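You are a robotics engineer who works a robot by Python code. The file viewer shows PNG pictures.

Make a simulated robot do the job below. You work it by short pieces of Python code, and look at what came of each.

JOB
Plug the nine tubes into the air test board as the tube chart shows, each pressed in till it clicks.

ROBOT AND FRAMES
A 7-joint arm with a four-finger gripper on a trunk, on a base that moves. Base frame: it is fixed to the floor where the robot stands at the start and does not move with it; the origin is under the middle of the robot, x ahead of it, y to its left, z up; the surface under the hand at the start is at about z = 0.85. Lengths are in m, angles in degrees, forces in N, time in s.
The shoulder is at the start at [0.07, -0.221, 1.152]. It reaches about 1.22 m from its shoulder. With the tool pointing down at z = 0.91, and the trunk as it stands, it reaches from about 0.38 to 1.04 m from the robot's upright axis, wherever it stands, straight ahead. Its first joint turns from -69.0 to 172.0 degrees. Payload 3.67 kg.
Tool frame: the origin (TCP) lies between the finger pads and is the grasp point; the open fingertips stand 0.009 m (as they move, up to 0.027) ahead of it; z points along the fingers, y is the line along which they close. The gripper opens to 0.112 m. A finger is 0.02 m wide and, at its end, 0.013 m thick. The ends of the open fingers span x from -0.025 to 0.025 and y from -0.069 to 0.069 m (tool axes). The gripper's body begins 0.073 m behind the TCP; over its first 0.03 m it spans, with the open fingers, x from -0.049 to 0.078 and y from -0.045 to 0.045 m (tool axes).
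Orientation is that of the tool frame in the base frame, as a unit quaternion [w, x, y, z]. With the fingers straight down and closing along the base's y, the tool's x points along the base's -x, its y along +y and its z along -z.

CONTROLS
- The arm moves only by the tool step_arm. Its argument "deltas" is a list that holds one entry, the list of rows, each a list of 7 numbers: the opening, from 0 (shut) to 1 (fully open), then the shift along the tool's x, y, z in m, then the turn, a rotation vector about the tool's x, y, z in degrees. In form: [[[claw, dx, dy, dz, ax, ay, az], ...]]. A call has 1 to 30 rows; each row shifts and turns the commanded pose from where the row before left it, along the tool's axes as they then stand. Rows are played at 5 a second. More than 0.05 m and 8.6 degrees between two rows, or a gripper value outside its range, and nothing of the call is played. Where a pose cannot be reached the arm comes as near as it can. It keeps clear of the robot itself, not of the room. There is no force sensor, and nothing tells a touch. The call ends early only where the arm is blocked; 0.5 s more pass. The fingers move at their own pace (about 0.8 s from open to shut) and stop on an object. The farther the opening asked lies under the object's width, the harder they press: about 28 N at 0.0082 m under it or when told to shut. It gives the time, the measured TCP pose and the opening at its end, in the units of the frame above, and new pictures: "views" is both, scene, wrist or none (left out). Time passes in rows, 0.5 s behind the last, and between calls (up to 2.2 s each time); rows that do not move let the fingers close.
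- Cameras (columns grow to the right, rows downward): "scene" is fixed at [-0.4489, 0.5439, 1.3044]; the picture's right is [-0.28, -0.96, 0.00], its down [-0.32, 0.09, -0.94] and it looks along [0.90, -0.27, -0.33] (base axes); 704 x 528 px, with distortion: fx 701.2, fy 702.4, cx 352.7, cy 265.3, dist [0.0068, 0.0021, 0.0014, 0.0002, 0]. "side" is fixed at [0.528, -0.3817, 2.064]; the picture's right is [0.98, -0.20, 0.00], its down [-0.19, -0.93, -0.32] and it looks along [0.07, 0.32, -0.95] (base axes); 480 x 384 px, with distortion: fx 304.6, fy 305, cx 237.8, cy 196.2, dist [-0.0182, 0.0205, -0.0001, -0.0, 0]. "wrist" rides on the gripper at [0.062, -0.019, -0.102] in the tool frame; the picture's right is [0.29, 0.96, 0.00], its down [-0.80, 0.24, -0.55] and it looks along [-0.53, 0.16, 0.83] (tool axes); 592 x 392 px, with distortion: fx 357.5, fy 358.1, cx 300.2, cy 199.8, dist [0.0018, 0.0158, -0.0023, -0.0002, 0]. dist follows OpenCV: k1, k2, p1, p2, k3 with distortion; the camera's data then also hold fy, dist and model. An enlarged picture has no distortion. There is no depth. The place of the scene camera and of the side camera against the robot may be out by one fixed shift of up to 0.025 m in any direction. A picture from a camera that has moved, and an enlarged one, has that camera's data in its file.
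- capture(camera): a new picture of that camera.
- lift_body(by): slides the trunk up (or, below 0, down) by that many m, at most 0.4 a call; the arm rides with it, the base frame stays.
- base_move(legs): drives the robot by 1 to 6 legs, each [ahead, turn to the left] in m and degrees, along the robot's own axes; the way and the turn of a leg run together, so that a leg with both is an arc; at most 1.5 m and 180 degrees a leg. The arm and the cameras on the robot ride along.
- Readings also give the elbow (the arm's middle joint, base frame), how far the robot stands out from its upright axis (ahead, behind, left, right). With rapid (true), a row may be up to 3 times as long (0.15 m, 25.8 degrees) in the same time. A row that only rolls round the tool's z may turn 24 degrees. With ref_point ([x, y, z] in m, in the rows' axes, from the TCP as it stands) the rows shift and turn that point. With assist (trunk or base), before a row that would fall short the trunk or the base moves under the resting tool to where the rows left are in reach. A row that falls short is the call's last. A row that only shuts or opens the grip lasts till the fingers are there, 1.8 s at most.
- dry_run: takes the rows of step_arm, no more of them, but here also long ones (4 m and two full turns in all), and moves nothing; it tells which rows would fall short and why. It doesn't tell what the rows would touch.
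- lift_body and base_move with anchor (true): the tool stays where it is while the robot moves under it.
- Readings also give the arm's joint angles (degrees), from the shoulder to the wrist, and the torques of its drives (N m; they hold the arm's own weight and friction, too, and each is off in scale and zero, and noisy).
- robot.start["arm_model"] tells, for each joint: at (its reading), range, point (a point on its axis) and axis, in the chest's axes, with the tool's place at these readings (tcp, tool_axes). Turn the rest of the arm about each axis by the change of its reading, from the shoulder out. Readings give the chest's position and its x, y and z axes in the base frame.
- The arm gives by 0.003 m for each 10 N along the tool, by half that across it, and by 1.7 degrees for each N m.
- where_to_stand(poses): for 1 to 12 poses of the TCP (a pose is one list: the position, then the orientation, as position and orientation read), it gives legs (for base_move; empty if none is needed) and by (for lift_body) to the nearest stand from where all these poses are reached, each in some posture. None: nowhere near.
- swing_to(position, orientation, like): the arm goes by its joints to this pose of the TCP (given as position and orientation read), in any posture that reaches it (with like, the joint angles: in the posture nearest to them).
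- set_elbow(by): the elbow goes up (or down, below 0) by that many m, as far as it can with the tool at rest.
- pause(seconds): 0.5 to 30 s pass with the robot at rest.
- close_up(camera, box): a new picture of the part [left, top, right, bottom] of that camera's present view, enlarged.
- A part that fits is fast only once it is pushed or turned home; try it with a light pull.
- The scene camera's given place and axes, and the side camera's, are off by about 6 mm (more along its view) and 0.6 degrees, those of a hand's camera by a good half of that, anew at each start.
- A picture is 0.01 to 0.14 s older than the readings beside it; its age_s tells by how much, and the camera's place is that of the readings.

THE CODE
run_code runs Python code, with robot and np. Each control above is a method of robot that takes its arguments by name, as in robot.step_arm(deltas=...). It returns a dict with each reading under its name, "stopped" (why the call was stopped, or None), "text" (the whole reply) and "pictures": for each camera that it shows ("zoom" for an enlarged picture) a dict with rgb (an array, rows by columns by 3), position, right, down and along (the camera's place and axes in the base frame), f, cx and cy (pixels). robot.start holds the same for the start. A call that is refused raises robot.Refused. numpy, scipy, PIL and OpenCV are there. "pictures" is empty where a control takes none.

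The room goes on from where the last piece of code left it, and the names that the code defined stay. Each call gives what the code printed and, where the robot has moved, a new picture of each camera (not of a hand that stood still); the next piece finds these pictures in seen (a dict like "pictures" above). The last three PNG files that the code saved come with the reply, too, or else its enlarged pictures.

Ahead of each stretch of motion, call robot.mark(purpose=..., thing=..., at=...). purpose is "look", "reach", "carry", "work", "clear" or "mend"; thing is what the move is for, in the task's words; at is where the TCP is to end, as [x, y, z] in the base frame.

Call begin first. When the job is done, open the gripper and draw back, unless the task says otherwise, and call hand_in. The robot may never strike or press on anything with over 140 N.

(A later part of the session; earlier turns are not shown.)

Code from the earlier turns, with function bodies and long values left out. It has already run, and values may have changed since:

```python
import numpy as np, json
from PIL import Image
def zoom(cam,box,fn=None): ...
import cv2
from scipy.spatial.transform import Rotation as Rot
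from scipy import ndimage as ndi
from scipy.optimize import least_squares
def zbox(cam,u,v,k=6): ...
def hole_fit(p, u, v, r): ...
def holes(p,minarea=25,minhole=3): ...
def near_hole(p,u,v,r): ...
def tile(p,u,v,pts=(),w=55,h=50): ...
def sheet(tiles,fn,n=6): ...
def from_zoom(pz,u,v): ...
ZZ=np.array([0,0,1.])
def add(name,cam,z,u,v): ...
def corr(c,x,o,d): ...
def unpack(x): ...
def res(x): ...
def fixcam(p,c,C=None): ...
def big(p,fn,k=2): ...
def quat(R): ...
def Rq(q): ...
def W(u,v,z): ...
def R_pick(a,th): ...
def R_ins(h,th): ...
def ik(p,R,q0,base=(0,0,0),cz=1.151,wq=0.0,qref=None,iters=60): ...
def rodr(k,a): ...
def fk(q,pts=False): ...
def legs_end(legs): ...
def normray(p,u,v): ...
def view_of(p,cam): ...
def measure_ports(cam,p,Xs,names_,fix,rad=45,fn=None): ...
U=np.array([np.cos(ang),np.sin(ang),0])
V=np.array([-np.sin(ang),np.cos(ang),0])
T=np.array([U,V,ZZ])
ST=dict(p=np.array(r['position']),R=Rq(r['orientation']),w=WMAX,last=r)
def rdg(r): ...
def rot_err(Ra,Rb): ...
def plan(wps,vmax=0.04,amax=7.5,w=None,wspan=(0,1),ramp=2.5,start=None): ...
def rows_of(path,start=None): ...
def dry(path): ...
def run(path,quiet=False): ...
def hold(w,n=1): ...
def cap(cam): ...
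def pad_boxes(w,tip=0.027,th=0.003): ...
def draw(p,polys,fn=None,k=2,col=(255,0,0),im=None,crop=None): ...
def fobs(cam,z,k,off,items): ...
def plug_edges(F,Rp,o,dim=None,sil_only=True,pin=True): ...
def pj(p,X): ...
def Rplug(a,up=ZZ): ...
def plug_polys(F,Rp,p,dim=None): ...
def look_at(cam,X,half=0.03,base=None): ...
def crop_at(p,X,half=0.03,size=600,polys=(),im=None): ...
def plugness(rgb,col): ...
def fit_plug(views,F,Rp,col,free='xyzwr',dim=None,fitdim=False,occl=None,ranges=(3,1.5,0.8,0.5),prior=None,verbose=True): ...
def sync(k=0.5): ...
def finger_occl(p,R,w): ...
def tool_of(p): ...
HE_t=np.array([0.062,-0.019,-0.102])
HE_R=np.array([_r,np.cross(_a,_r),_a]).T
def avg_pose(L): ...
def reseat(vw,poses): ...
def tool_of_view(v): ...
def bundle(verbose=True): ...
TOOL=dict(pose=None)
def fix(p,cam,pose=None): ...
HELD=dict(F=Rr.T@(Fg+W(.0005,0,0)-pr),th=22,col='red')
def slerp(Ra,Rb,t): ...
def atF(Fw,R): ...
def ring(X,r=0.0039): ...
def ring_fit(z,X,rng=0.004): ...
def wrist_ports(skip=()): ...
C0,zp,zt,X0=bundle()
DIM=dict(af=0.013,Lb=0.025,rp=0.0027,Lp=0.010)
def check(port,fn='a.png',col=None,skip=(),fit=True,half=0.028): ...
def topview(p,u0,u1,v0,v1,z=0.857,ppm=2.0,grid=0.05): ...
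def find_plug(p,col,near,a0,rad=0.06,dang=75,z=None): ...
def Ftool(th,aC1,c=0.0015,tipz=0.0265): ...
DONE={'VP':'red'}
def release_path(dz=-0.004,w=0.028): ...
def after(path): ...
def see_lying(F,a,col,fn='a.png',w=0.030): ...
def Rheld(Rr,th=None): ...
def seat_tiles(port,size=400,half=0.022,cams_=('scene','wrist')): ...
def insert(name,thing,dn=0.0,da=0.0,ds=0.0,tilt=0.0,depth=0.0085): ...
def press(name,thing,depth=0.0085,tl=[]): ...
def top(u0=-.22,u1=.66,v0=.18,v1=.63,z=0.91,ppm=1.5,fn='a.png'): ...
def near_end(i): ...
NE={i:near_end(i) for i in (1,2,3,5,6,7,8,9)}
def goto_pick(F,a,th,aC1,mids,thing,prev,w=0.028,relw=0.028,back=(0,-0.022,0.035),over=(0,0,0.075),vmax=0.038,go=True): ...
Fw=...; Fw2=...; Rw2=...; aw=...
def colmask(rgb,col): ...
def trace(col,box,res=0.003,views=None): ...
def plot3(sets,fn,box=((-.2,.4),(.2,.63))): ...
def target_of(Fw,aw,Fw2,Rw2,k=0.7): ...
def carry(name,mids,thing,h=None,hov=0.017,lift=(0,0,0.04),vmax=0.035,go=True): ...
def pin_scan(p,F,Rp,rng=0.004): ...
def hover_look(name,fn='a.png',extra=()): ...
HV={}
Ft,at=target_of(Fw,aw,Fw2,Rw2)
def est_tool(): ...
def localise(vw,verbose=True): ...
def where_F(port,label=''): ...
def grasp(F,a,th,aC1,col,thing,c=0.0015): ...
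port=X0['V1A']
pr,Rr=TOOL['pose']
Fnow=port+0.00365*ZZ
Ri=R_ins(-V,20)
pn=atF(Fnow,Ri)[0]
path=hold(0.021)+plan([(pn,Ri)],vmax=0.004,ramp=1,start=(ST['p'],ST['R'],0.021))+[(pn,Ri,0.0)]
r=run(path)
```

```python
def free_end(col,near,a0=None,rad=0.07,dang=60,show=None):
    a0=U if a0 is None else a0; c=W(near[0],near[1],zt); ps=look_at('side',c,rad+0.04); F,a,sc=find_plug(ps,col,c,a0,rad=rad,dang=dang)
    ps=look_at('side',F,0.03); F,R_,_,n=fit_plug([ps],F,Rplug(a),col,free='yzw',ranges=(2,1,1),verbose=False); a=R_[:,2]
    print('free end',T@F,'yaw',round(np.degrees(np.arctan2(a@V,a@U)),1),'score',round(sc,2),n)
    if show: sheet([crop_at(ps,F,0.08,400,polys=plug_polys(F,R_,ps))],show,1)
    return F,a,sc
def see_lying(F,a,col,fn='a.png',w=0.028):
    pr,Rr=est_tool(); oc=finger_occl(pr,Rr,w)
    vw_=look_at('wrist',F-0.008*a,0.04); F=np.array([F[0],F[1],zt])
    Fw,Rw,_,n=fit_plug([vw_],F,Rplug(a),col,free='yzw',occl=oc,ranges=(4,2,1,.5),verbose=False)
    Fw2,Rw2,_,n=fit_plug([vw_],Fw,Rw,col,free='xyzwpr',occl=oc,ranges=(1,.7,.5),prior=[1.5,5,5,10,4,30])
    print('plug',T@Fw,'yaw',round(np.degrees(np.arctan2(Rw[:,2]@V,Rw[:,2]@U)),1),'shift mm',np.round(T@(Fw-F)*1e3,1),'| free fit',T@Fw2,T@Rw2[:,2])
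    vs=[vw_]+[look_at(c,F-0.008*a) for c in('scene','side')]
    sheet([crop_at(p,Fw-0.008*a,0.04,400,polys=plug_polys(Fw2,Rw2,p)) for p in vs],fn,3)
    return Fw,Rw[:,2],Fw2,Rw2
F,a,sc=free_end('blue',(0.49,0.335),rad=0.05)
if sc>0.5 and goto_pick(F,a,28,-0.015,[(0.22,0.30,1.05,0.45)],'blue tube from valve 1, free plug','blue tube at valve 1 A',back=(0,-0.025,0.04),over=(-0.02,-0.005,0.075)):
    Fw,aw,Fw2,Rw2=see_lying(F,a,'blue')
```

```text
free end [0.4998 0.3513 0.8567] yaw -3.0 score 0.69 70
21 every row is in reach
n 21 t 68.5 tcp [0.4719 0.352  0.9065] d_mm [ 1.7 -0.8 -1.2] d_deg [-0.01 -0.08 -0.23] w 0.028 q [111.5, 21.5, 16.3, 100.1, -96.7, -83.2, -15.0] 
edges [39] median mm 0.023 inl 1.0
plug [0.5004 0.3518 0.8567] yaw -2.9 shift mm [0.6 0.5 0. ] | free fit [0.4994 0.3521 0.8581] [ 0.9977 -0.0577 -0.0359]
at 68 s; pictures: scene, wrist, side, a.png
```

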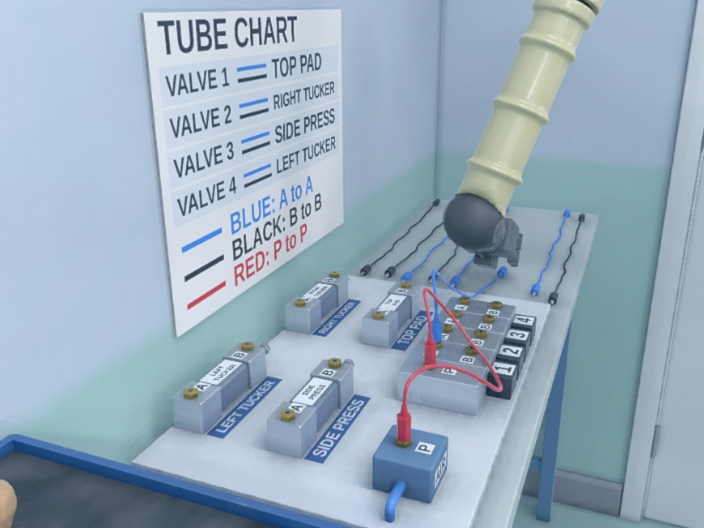

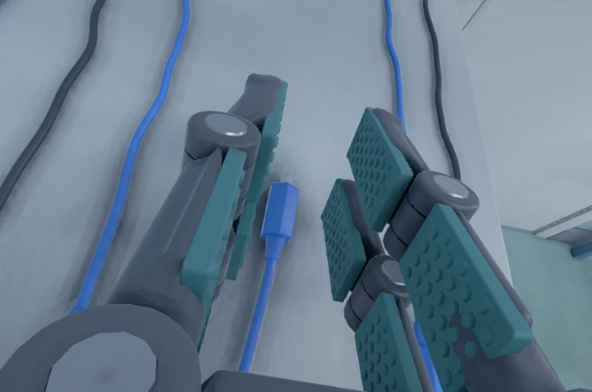

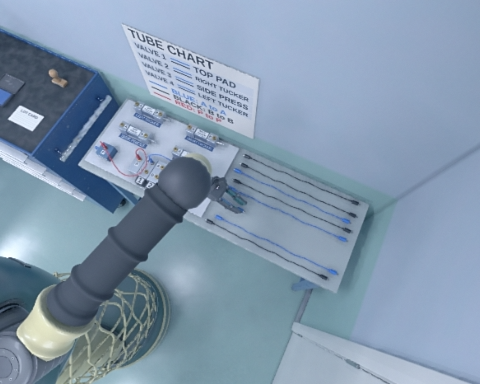

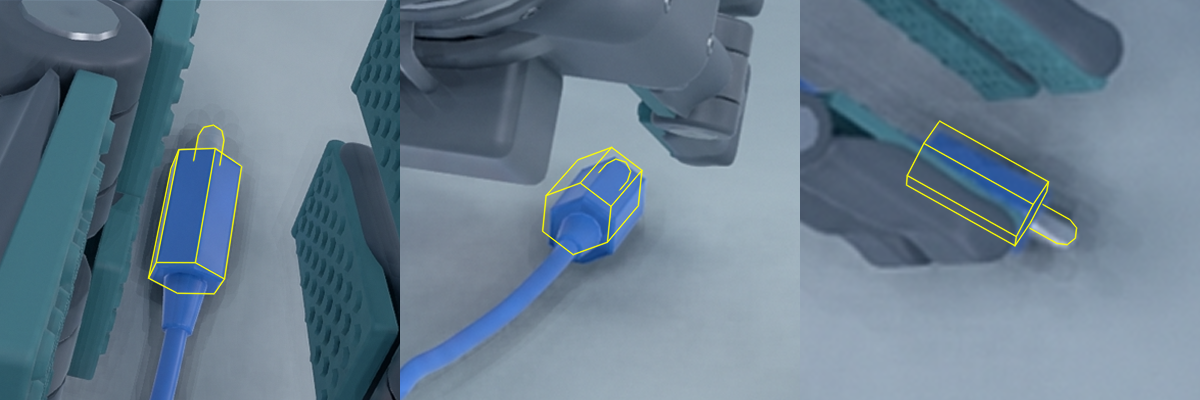

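```python
Ft,at=target_of(Fw,aw,Fw2,Rw2,0.6)
r=grasp(Ft,at,28,-0.015,'blue','blue tube from valve 1, free plug'); assert 0.014<r['gripper_width']<0.0165
if carry('TP_A',[(0.38,0.41,1.03,0.45),(0.17,0.52,1.12,0.95),(0.0,0.53,1.09,1.0),(0.03,0.49,0.99,1.0),(0.105,0.46,0.94,1.0)],'blue tube, to TOP PAD A',lift=(-0.01,0,0.04),vmax=0.04):
    dn=hover_look('TP_A')
```

```text
n 4 t 69.8 tcp [0.475  0.3532 0.8869] d_mm [ 2.1 -0.6 -0.3] d_deg [0.01 0.05 0.22] w 0.0151 q [109.7, 20.9, 15.7, 98.9, -97.4, -81.8, -14.5] 
29 every row is in reach
n 29 t 76.0 tcp [0.1308 0.4287 0.9518] d_mm [0.5 0.9 0.1] d_deg [ 0.12 -0.15  0.12] w 0.0151 q [118.5, 22.4, 33.6, 110.4, -116.6, -39.5, 102.1] 
localised on ['RT_B', 'SP_B', 'LT_A'] shift mm [-0.33  0.48  0.23] deg [-0.   -0.01  0.16] res mm 0.01
hand says F-port mm [-0.3  0.5 17.4]
pin scan dn mm -1.38
at 76 s; pictures: scene, wrist, side, a.png
```

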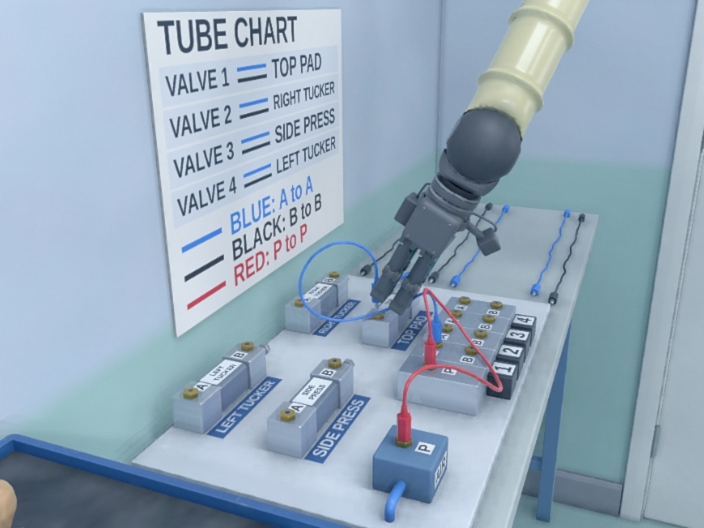

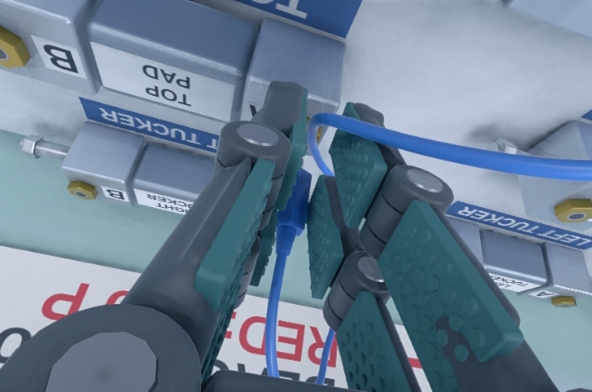

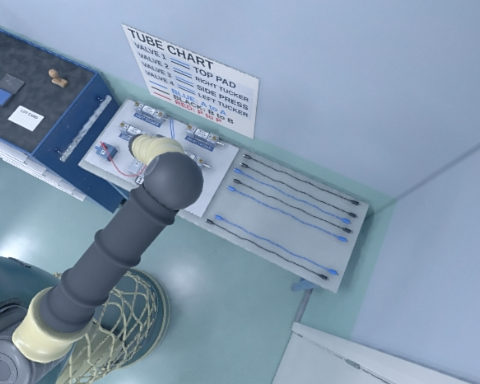

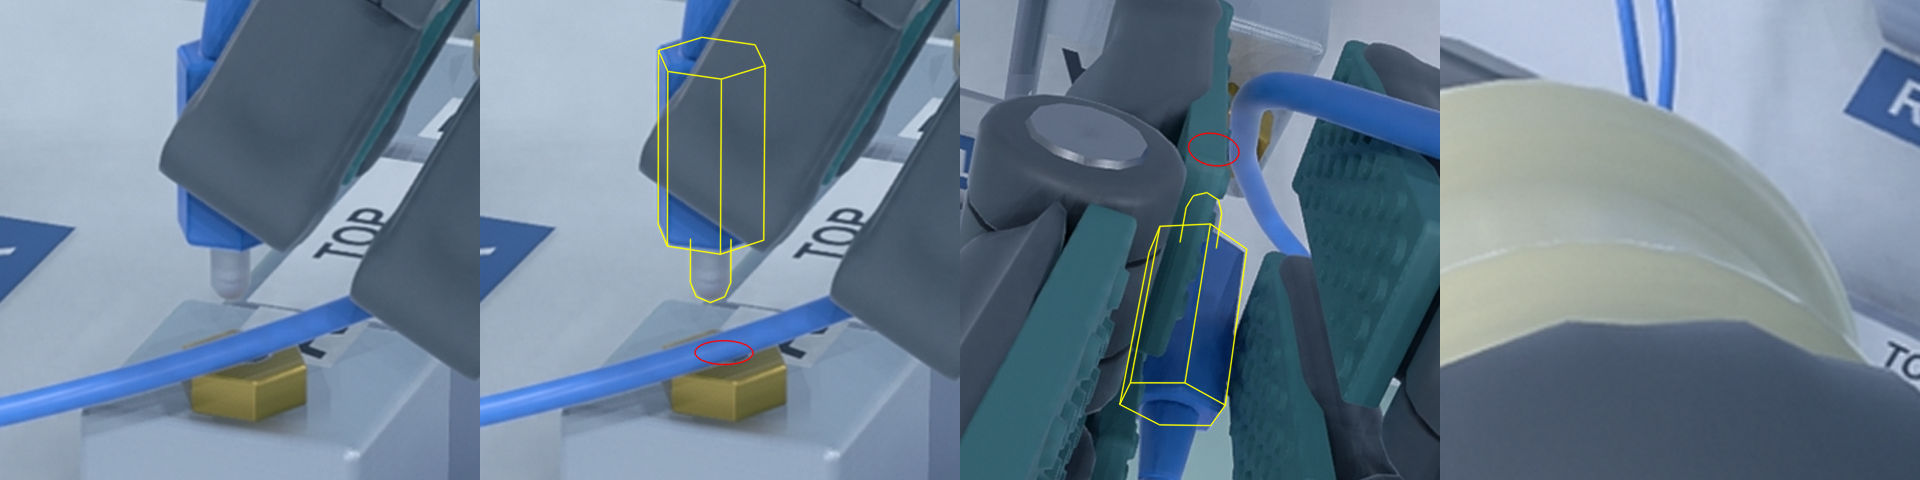

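```python
q=T@X0['TP_A']
pts,_=trace('blue',((q[0]-.05,q[0]+.02),(q[1]-.05,q[1]+.03),(q[2]-.012,q[2]+.014)),0.001,views=[HV['vs']['scene'],HV['vs']['wrist']])
d=(pts-q)*1e3
for v in range(-25,30,5):
    m=np.abs(d[:,1]-v)<1
    if m.any(): print(v,'u',d[m,0].min().round(),d[m,0].max().round(),'z',d[m,2].min().round(),d[m,2].max().round())
```

```text
-10 u -4.0 -3.0 z 8.0 9.0
-5 u -6.0 -4.0 z 4.0 7.0
0 u -9.0 -5.0 z 1.0 5.0
5 u -11.0 -6.0 z -1.0 4.0
10 u -14.0 -7.0 z -3.0 2.0
15 u -18.0 -10.0 z -5.0 2.0
20 u -22.0 -12.0 z -6.0 1.0
25 u -24.0 -15.0 z -7.0 -2.0
at 76 s; pictures: none, as the robot has not moved
```

```python
ps=look_at('scene',X0['TP_A']+W(-.02,-.02,.04),0.11); pw_=fix(zoom('wrist',[280,40,592,246]),'wrist')
pts,_=trace('blue',((q[0]-.07,q[0]+.03),(q[1]-.11,q[1]-.005),(q[2]+.002,q[2]+.11)),0.001,views=[ps,pw_])
d=(pts-q)*1e3
for v in range(-110,-5,5):
    m=np.abs(d[:,1]-v)<1
    if m.any(): print(v,'u',d[m,0].min().round(),d[m,0].max().round(),'z',d[m,2].min().round(),d[m,2].max().round())
Image.fromarray(ps['rgb']).save('a.png'); Image.fromarray(pw_['rgb']).save('b.png')
```

```text
-80 u -52.0 -33.0 z 35.0 57.0
-75 u -29.0 -22.0 z 51.0 54.0
-70 u -32.0 -26.0 z 48.0 51.0
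-65 u -32.0 -9.0 z 43.0 47.0
-60 u -30.0 2.0 z 38.0 43.0
-55 u -22.0 0.0 z 33.0 36.0
-50 u -6.0 -6.0 z 29.0 29.0
-40 u -70.0 8.0 z 40.0 65.0
-35 u -70.0 8.0 z 36.0 62.0
-30 u -70.0 4.0 z 32.0 56.0
-25 u -70.0 -56.0 z 29.0 34.0
-20 u -69.0 -58.0 z 27.0 30.0
-15 u -65.0 -60.0 z 25.0 28.0
-10 u -66.0 -3.0 z 7.0 25.0
at 76 s; pictures: a.png, b.png
```

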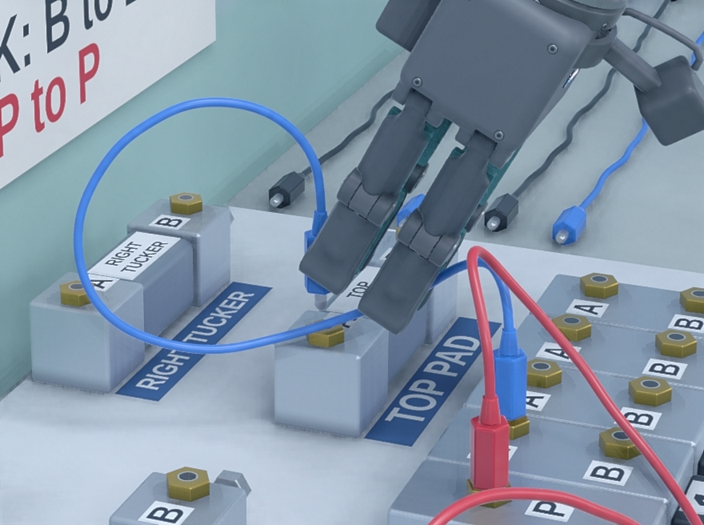

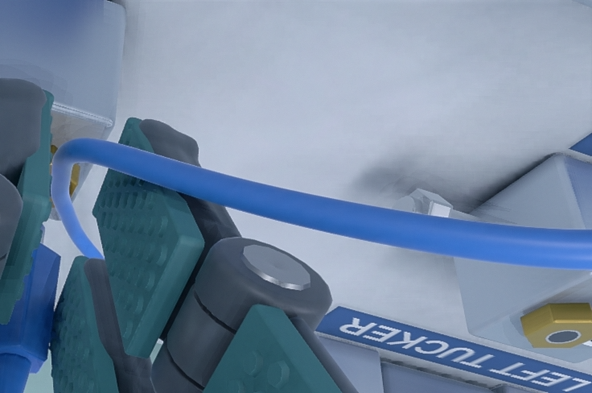

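```python
pr,Rr=TOOL['pose']; ST['p'],ST['R']=pr.copy(),Rr.copy()
robot.mark(purpose='mend',thing='blue tube, free its slack from the finger',at=list(ST['p']+W(-.008,0.004,0.03)))
run(plan([(ST['p']+W(-.008,0.004,0.03),None)],vmax=0.02,ramp=1))
ps=look_at('scene',X0['TP_A']+W(-.02,-.02,.04),0.11); Image.fromarray(ps['rgb']).save('a.png')
```

```text
n 3 t 77.1 tcp [0.1235 0.4322 0.9819] d_mm [ 1.5  0.  -0.2] d_deg [ 0.11 -0.1  -0.08] w 0.0151 q [121.1, 21.7, 34.0, 110.5, -112.2, -39.5, 99.5]
at 77 s; pictures: scene, wrist, side, a.png
```

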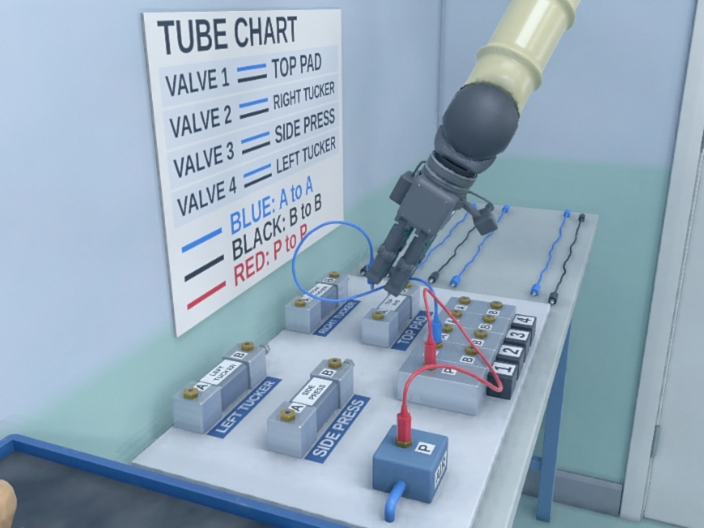

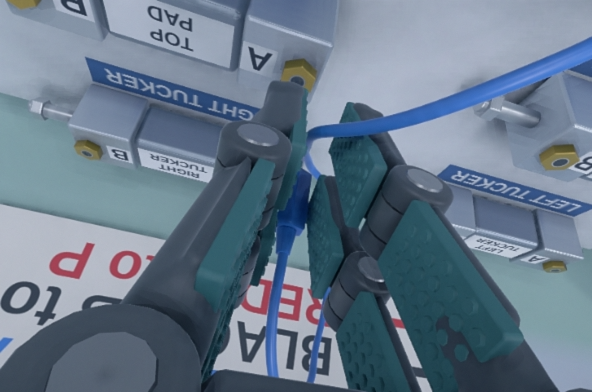

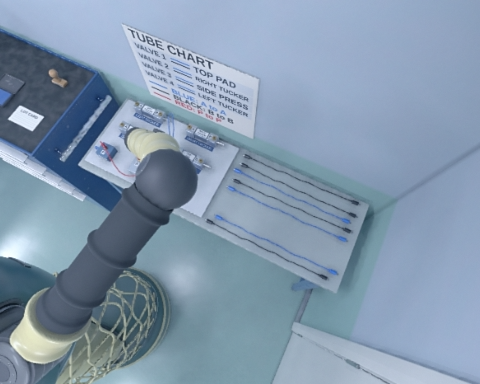

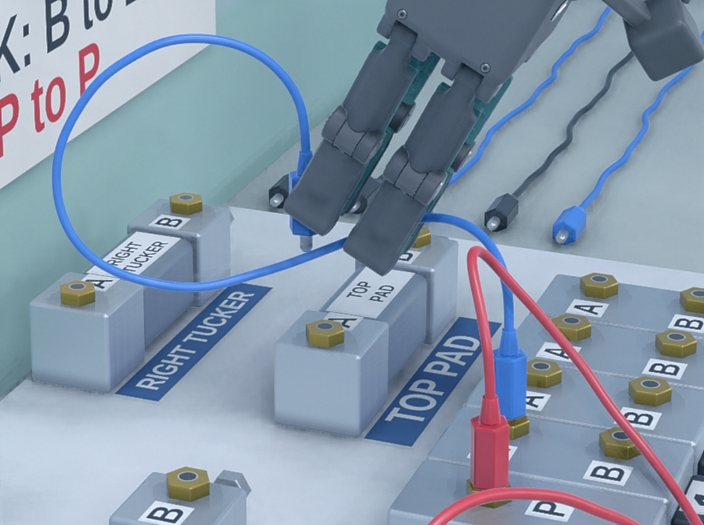

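```python
port=X0['TP_A']; Ri=ST['R'].copy(); HELD['F']=HELD['F']-0.0014*np.array([np.cos(np.radians(28)),0,-np.sin(np.radians(28))])
wps=[atF(port+W(*d),Ri) for d in[(0.0,0.012,0.10),(0.055,0.008,0.095),(0.06,0.0,0.04),(0.015,0,0.028),(0,0,0.017)]]
path=plan(wps,vmax=0.028); print(dry(path))
robot.mark(purpose='mend',thing='blue tube, free its slack from the finger',at=list(wps[-1][0]))
run(path); dn=hover_look('TP_A')
```

```text
every row is in reach
n 11 t 79.7 tcp [0.1301 0.4246 0.9505] d_mm [-0.2 -1.8 -1.2] d_deg [ 0.11 -0.1  -0.08] w 0.0151 q [118.2, 22.7, 34.0, 110.6, -117.0, -40.0, 102.3] 
localised on ['RT_B', 'SP_B'] shift mm [ 0.64 -0.19 -1.1 ] deg [-0.01 -0.09 -0.01] res mm 0.01
hand says F-port mm [ 0.7 -0.5 15.7]
pin scan dn mm -0.0
at 80 s; pictures: scene, wrist, side, a.png
```

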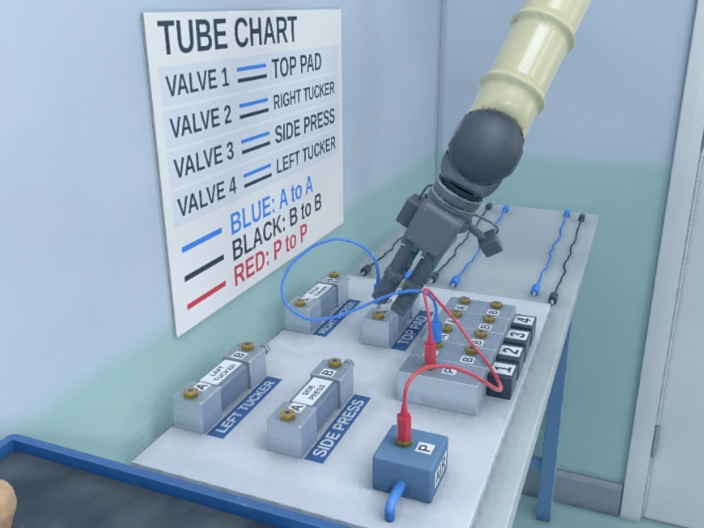

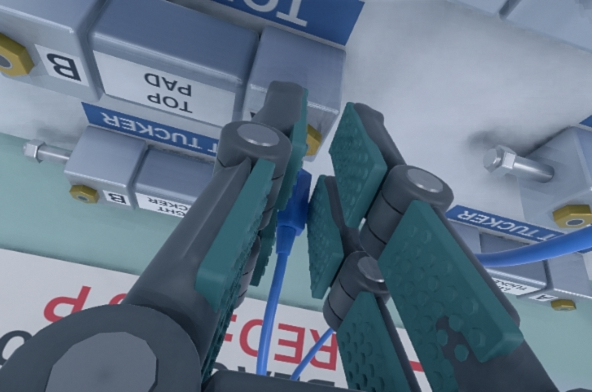

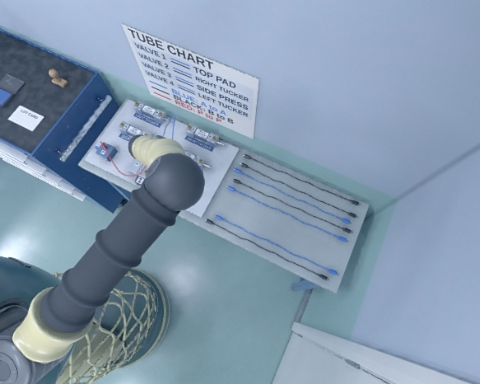

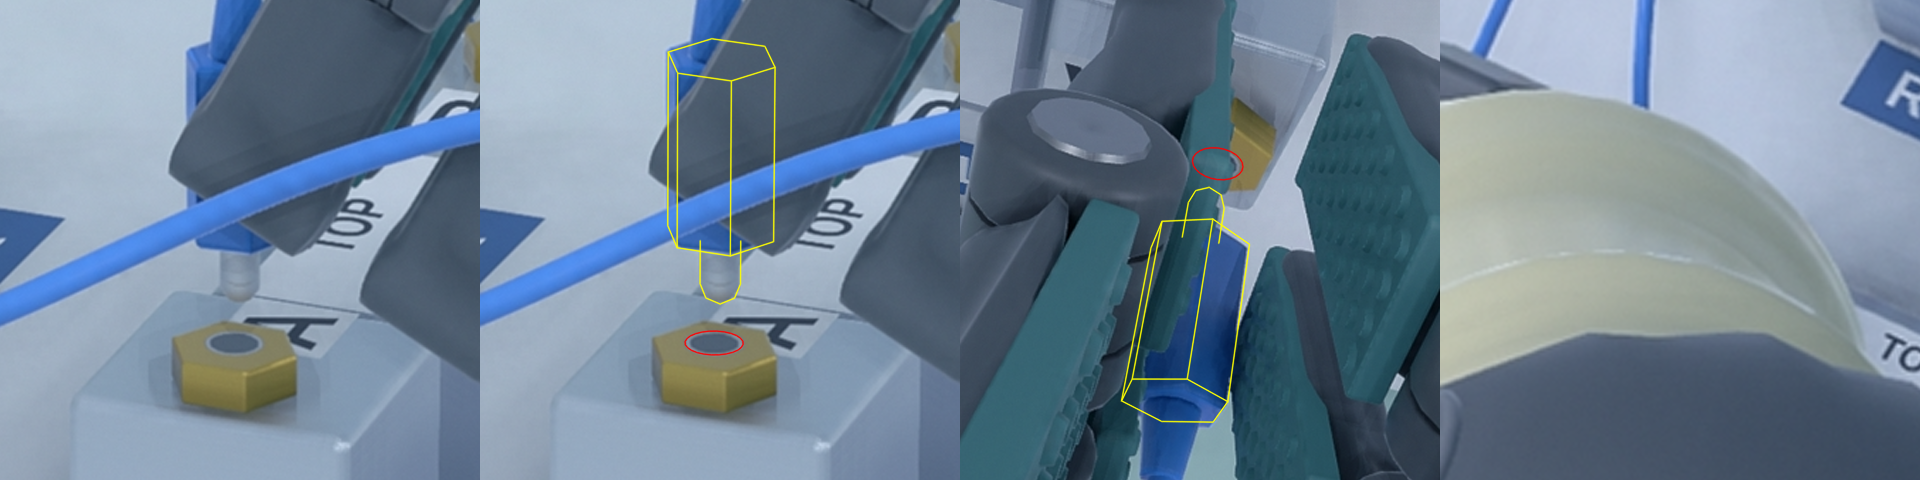

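```python
ok=insert('TP_A','blue tube at TOP PAD A',dn=0.0)
```

```text
entered? F-port mm [-0.1 -0.5  5.7] sockets 2 torque1 43.97
pressed F-port mm [ 0.1  0.  -0.6] sockets 2 torque1 35.93
pulled F-port mm [ 0.2 -0.1 -0.2] sockets 2 torque1 53.53
HOLDS
at 83 s; pictures: scene, wrist, side, a.png
```

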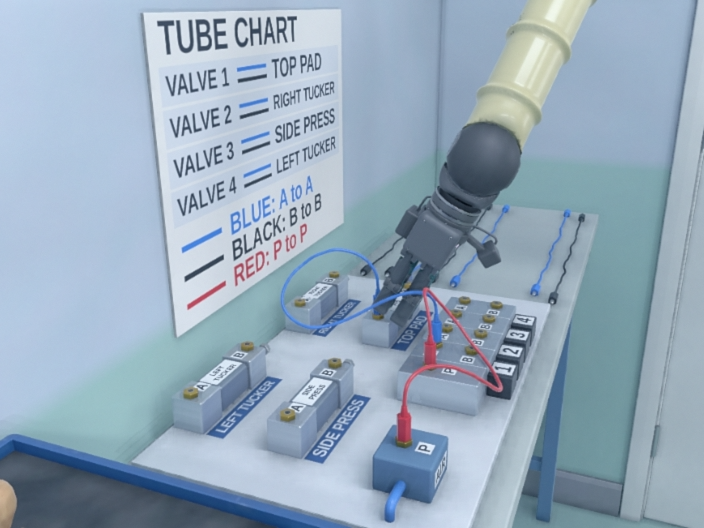

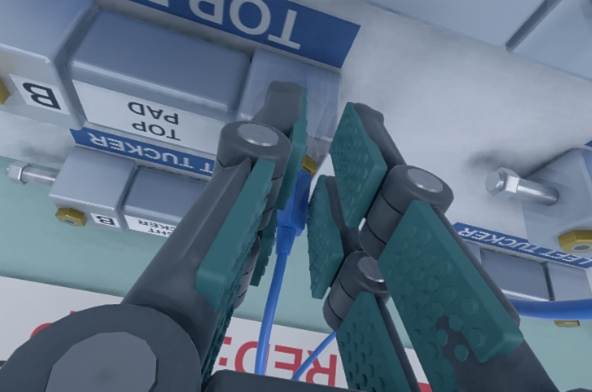

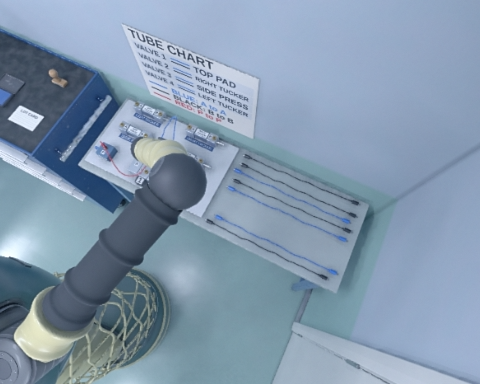

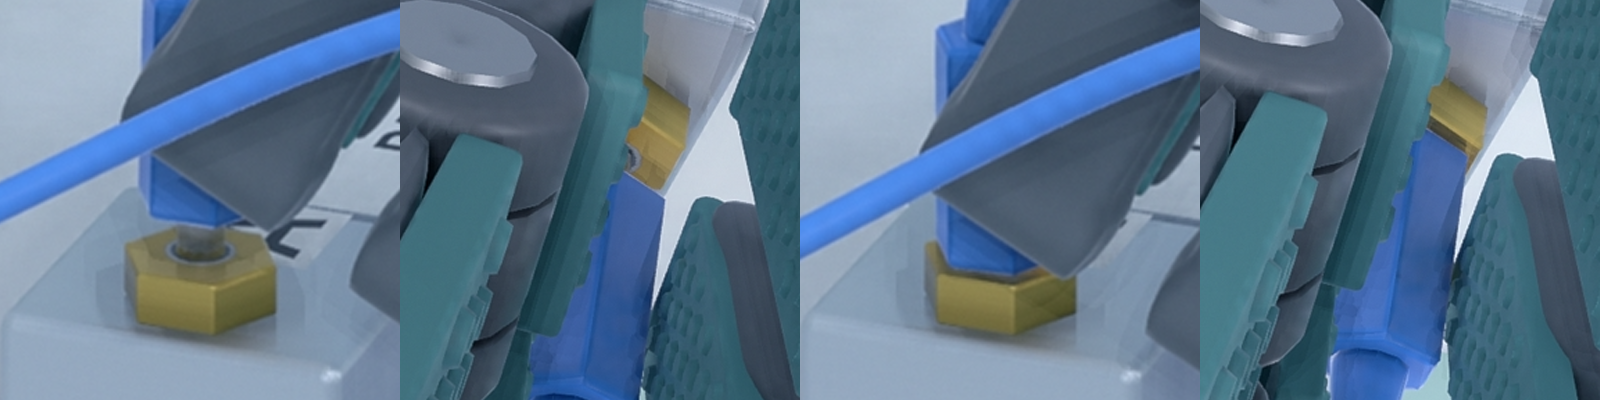

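```python
F,a=NE[1]
if goto_pick(F,a,20,-0.016,[(0.27,0.35,1.05,0.45)],'black tube for valve 1, near plug','blue tube at TOP PAD A',back=(0.002,-0.025,0.04),over=(-0.02,0.01,0.075),w=0.026):
    Fw,aw,Fw2,Rw2=see_lying(F,a,'black',w=0.026)
```

```text
22 every row is in reach
n 22 t 88.4 tcp [0.4204 0.2509 0.9056] d_mm [-0.9 -1.1 -0.2] d_deg [0.21 0.11 0.05] w 0.0264 q [99.6, 74.5, 40.9, 97.4, -3.7, -58.9, 54.5] 
edges [36] median mm 0.02 inl 0.97
plug [0.3875 0.2519 0.8567] yaw 179.9 shift mm [1.6 0.2 0. ] | free fit [0.3871 0.2521 0.8559] [-0.9988  0.0098 -0.0473]
at 88 s; pictures: scene, wrist, side, a.png
```

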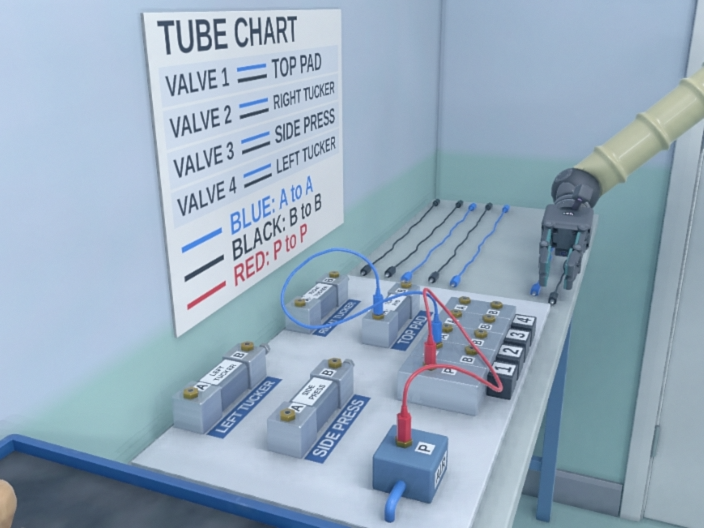

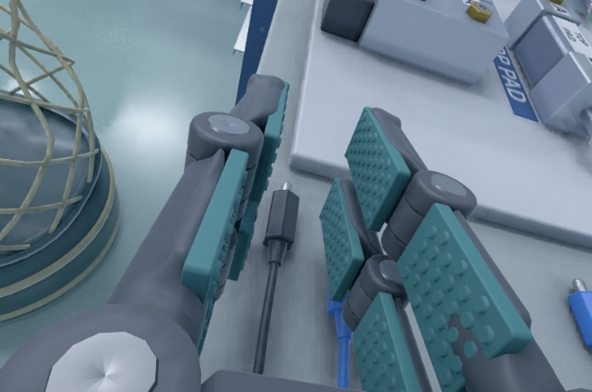

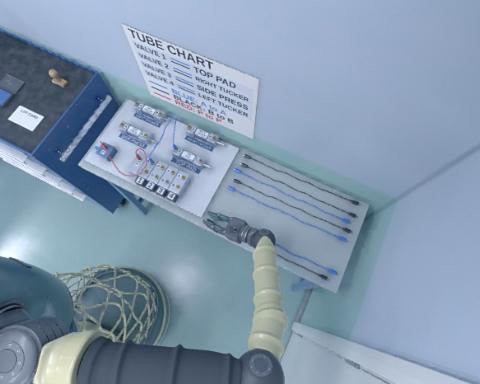

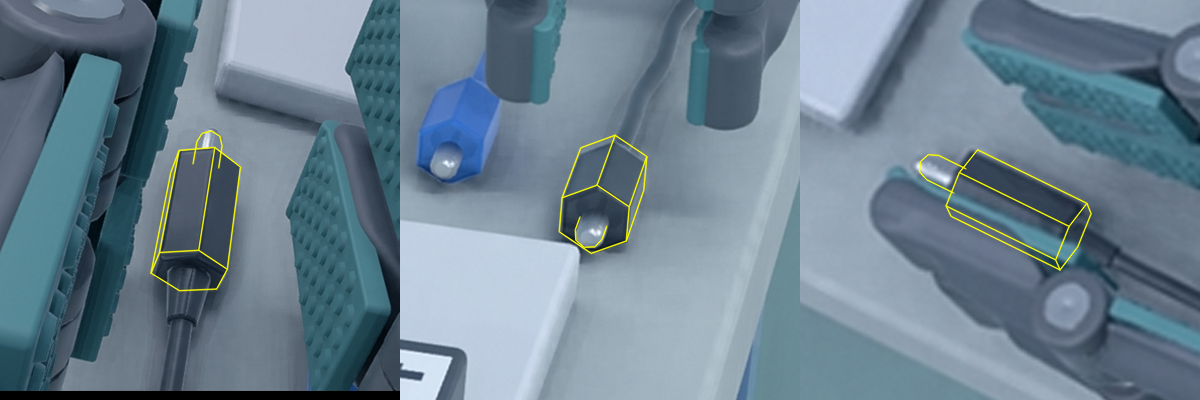

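```python
def grasp(F,a,th,aC1,col,thing,c=0.0015,w=None):
    pr,Rr=TOOL['pose']; Rg=R_pick(a,th); pg=F-Rg@Ftool(th,aC1,c)+(ST['p']-pr)
    robot.mark(purpose='reach',thing=thing,at=list(pg))
    path=plan([(pg,Rg)],vmax=0.012,ramp=1.5,w=w,wspan=(0,.3))+[(pg,Rg,0.0)]
    r=run(path); HELD.update(F=Ftool(th,aC1,c),th=th,col=col)
    assert 0.0135<r['gripper_width']<0.0168, 'grip width'
    return r
Ft,at=target_of(Fw,aw,Fw2,Rw2,0.5)
r=grasp(Ft,at,20,-0.016,'black','black tube for valve 1, near plug',w=0.021)
if carry('V1B',[(0.30,0.25,0.94,0.45),(0.19,0.25,0.94,0.85),(0.125,0.275,0.93,1.0)],'black tube, to valve 1 B',vmax=0.03):
    dn=hover_look('V1B')
```

```text
n 4 t 89.8 tcp [0.4206 0.2511 0.8838] d_mm [ 0.8 -1.  -0.3] d_deg [ 0.1   0.38 -0.  ] w 0.0153 q [94.1, 73.8, 44.3, 95.9, -2.9, -58.5, 52.4] 
23 every row is in reach
n 23 t 95.0 tcp [0.0755 0.2876 0.9589] d_mm [0.6 1.7 1.5] d_deg [-0.03  0.35 -0.28] w 0.0153 q [118.4, 22.6, 40.9, 123.9, -112.2, -48.9, 108.5] 
localised on ['RT_B', 'V3A', 'V3B', 'V2A', 'V2B', 'LT_B'] shift mm [0.08 0.78 0.42] deg [ 0.06  0.17 -0.28] res mm 0.05
hand says F-port mm [ 0.2  1.1 17.8]
pin scan dn mm -0.72
at 95 s; pictures: scene, wrist, side, a.png
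```

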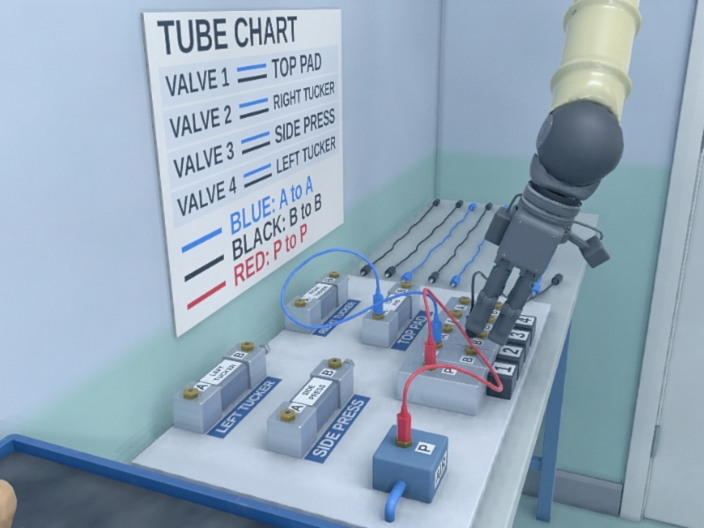

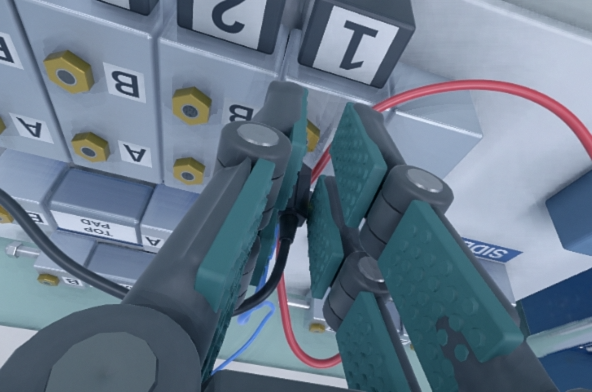

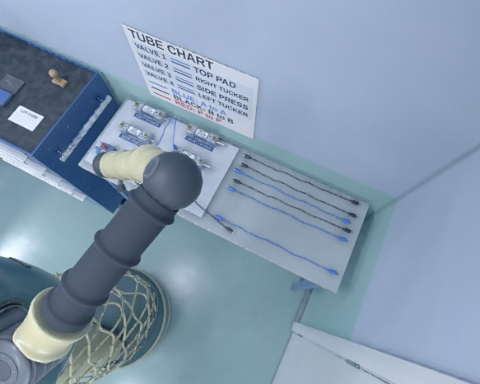

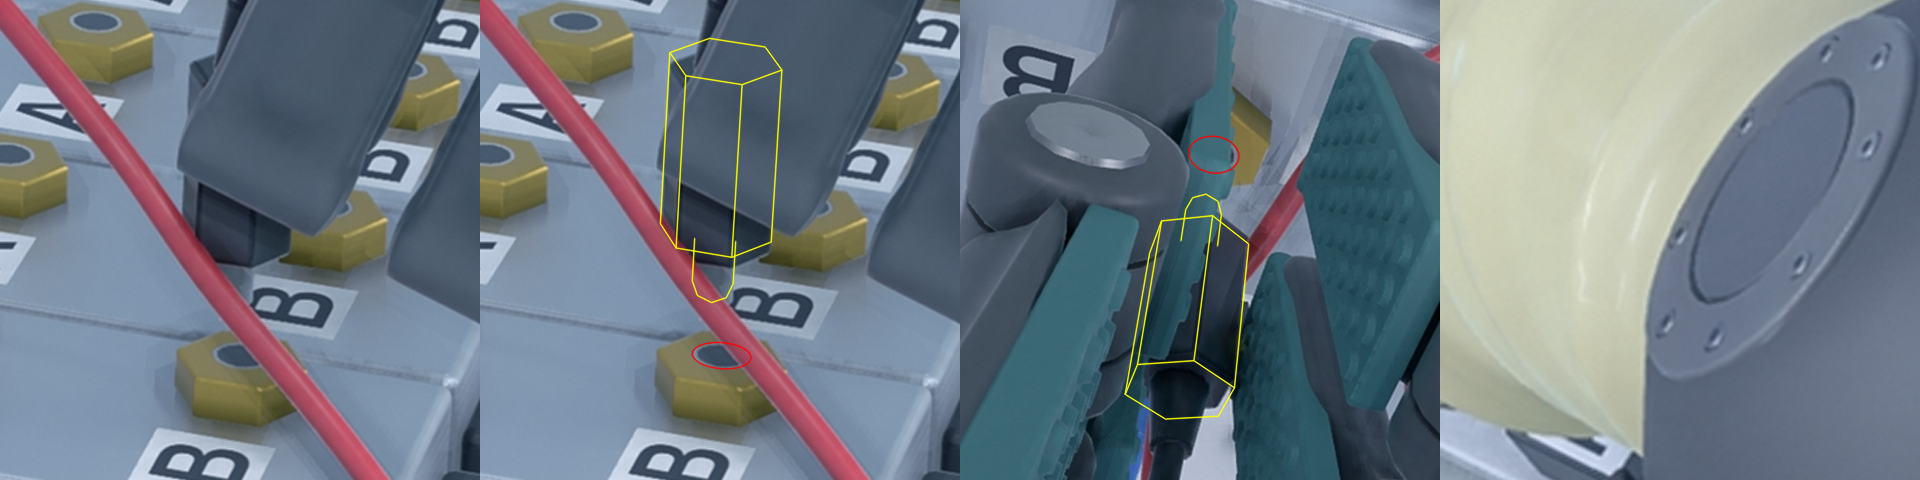

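```python
def clearance(name,col,views=None,r=0.05,zr=(-.008,.03),by=1):
    q=T@X0[name]; views=views or [HV['vs']['scene'],HV['vs']['wrist']]
    pts,_=trace(col,((q[0]-r,q[0]+r),(q[1]-r,q[1]+r),(q[2]+zr[0],q[2]+zr[1])),0.001,views=views); d=(pts-q)*1e3
    for v in range(-50,50,5):
        m=np.abs(d[:,by]-v)<1
        if m.any(): print('uv'[by],v,'uv'[1-by],d[m,1-by].min().round(),d[m,1-by].max().round(),'z',d[m,2].min().round(),d[m,2].max().round())
clearance('V1B','red',[look_at('scene',X0['V1B'],.06),fix(zoom('wrist',[260,40,520,212]),'wrist')])
```

```text
v -40 u -50.0 -42.0 z -8.0 -6.0
v -35 u -43.0 -34.0 z -8.0 -5.0
v -30 u -35.0 -28.0 z -8.0 -3.0
v -25 u -30.0 -24.0 z -7.0 -2.0
v -5 u -13.0 -10.0 z 5.0 11.0
v 0 u -12.0 -8.0 z 9.0 15.0
v 5 u -10.0 -8.0 z 13.0 19.0
at 95 s; pictures: 676_zoom.png, 677_zoom.png
```

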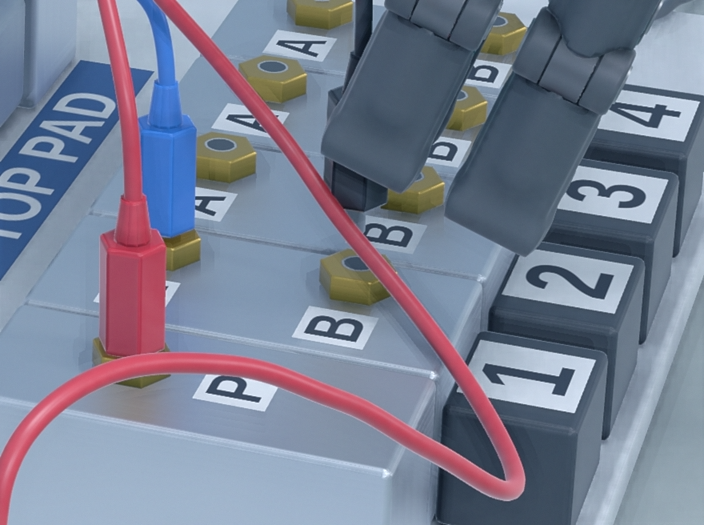

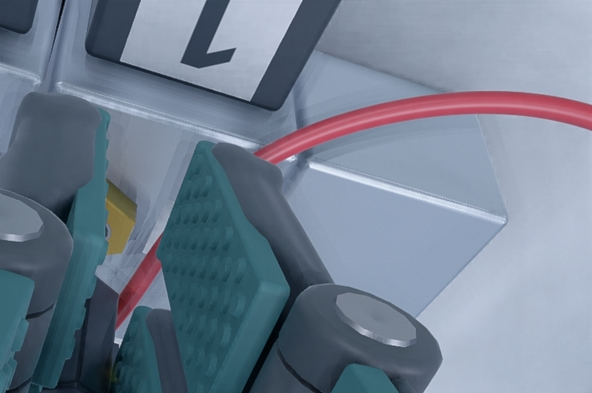

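```python
ok=insert('V1B','black tube at valve 1 B',dn=-0.0007,da=0.001)
if ok: F,a,sc=free_end('black',(0.47,0.25),rad=0.05,show='b.png')
```

```text
entered? F-port mm [-0.2 -0.3  6.3] sockets 6 torque1 39.7
pressed F-port mm [-0.   0.2 -0.6] sockets 6 torque1 32.43
pulled F-port mm [ 0.  -0.   0.1] sockets 6 torque1 48.95
HOLDS
free end [0.5025 0.2536 0.8567] yaw -9.8 score 0.41 49
at 98 s; pictures: scene, wrist, side, a.png, b.png
```

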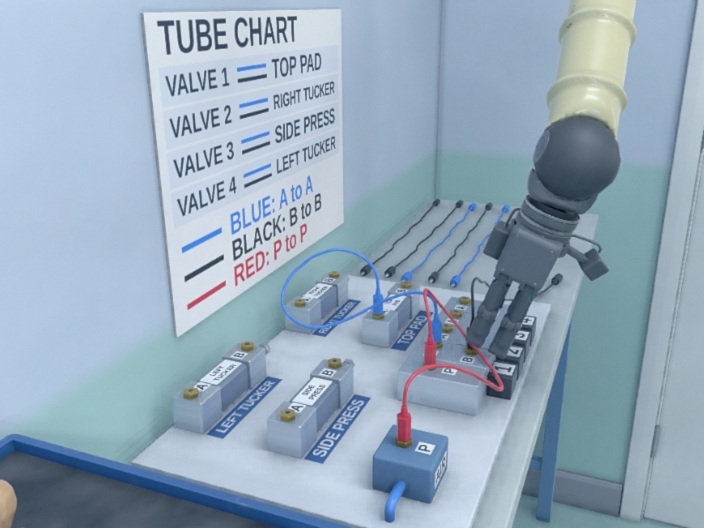

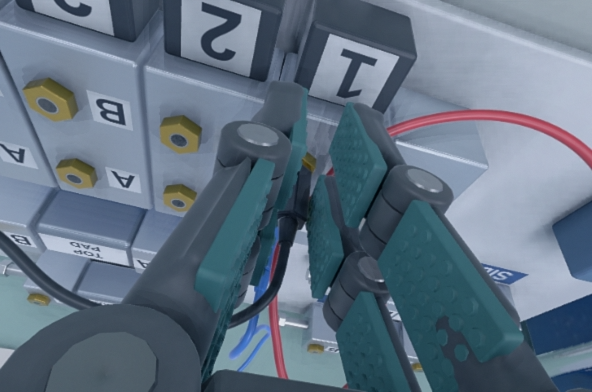

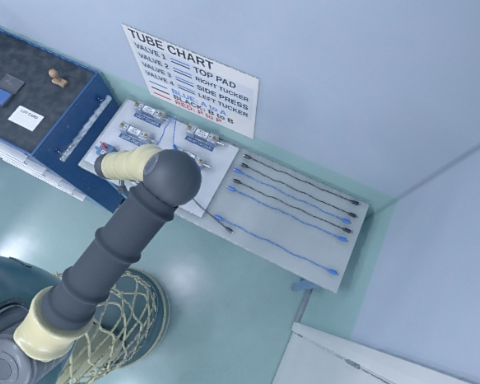

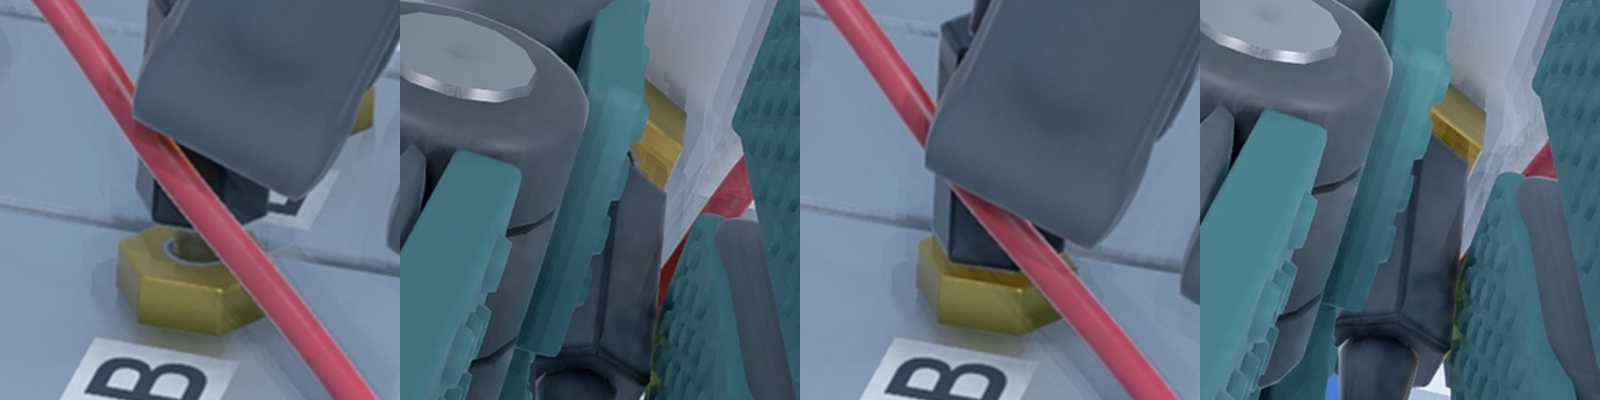

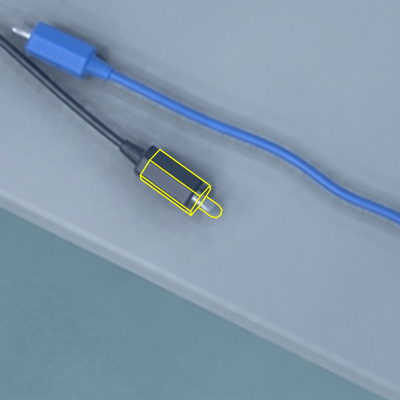

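```python
def seat_overlay(name,Rp=None,half=0.014,size=500,dz=0):
    port=X0[name]; p=look_at('scene',port+0.004*ZZ,0.02); Rp=Rplug(-ZZ,-V) if Rp is None else Rp
    return crop_at(p,port+0.004*ZZ,half,size),crop_at(p,port+0.004*ZZ,half,size,polys=plug_polys(port+dz*ZZ,Rp,p))
t=[seat_overlay(n) for n in('V1B','TP_A','VP')]
sheet([a for a,b in t]+[b for a,b in t],'a.png',3)
```

```text
at 98 s; pictures: a.png
```

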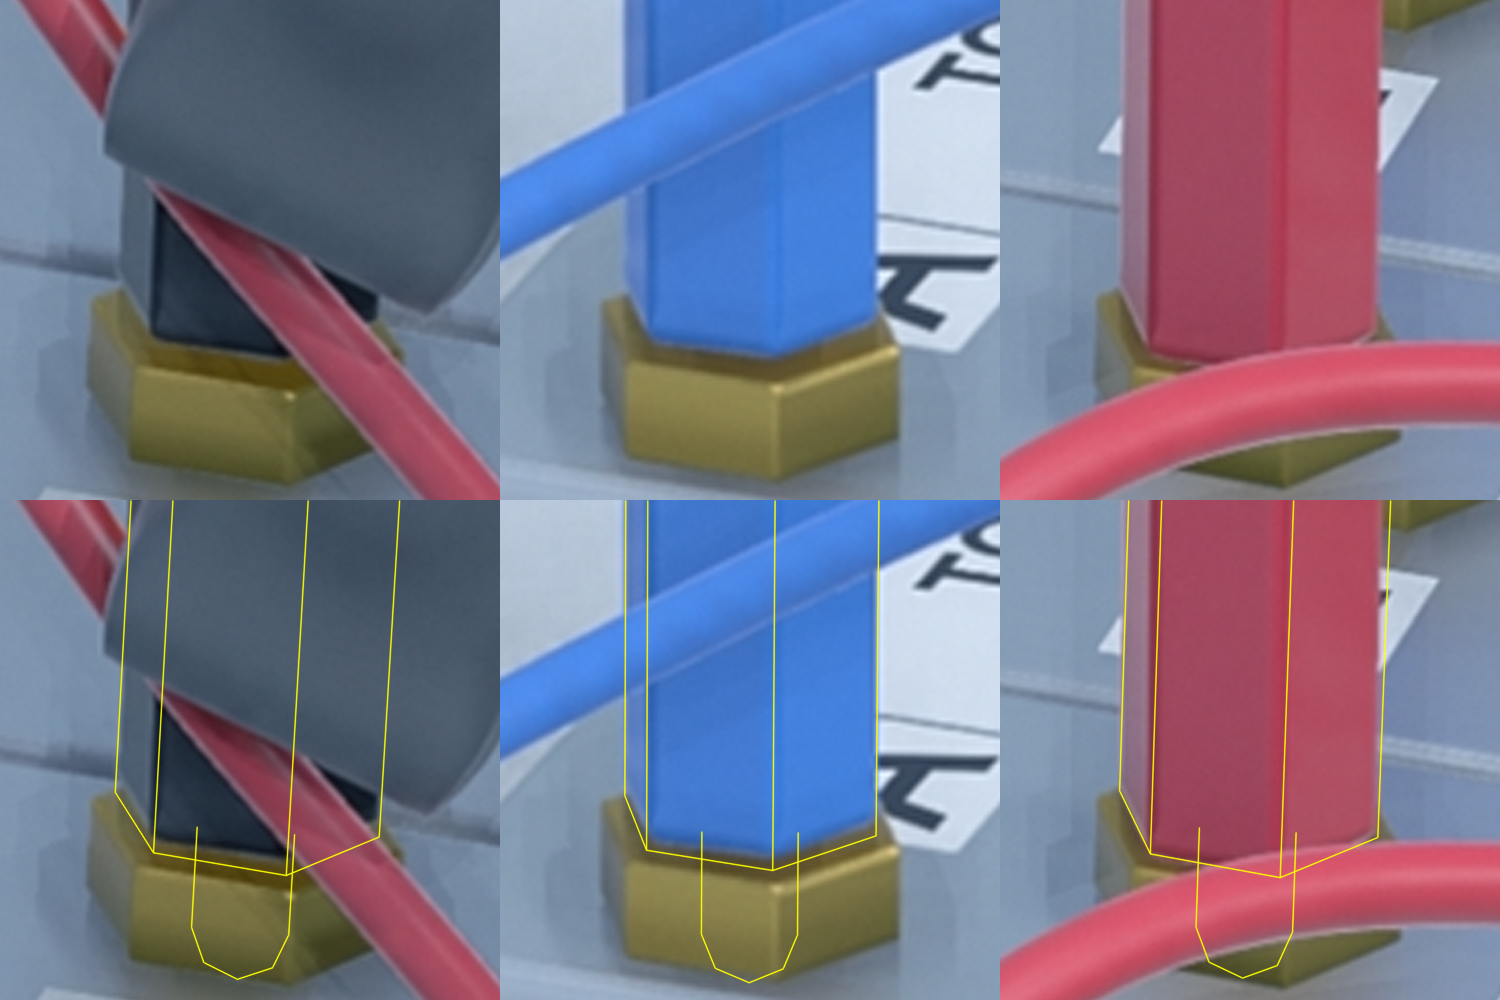

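```python
port=X0['V1B']; where_F(port,'now'); print('cmd mm',round(((ST['p']+ST['R']@HELD['F'])-port)[2]*1e3,1))
robot.mark(purpose='work',thing='black tube at valve 1 B, light pull',at=list(atF(port,ST['R'])[0]))
run(plan([(ST['p']+0.003*ZZ,None)],vmax=0.004,ramp=1)+[(ST['p']+0.003*ZZ,ST['R'],0.0)]); where_F(port,'pulled more')
t=[seat_overlay(n,size=400) for n in('V1B','TP_A','V1A','AIR')]
sheet([b for a,b in t],'a.png',4)
```

```text
now F-port mm [ 0.  -0.   0.1] sockets 6 torque1 48.95
cmd mm 4.0
n 3 t 99.1 tcp [0.0755 0.2845 0.9488] d_mm [ 0.8 -0.7  0.4] d_deg [ 0.03 -0.3   0.05] w 0.0153 q [117.7, 21.8, 40.5, 123.7, -113.2, -49.0, 109.6] 
pulled more F-port mm [-0.1 -0.1  7.6] sockets 6 torque1 43.02
at 99 s; pictures: scene, wrist, side, a.png
```

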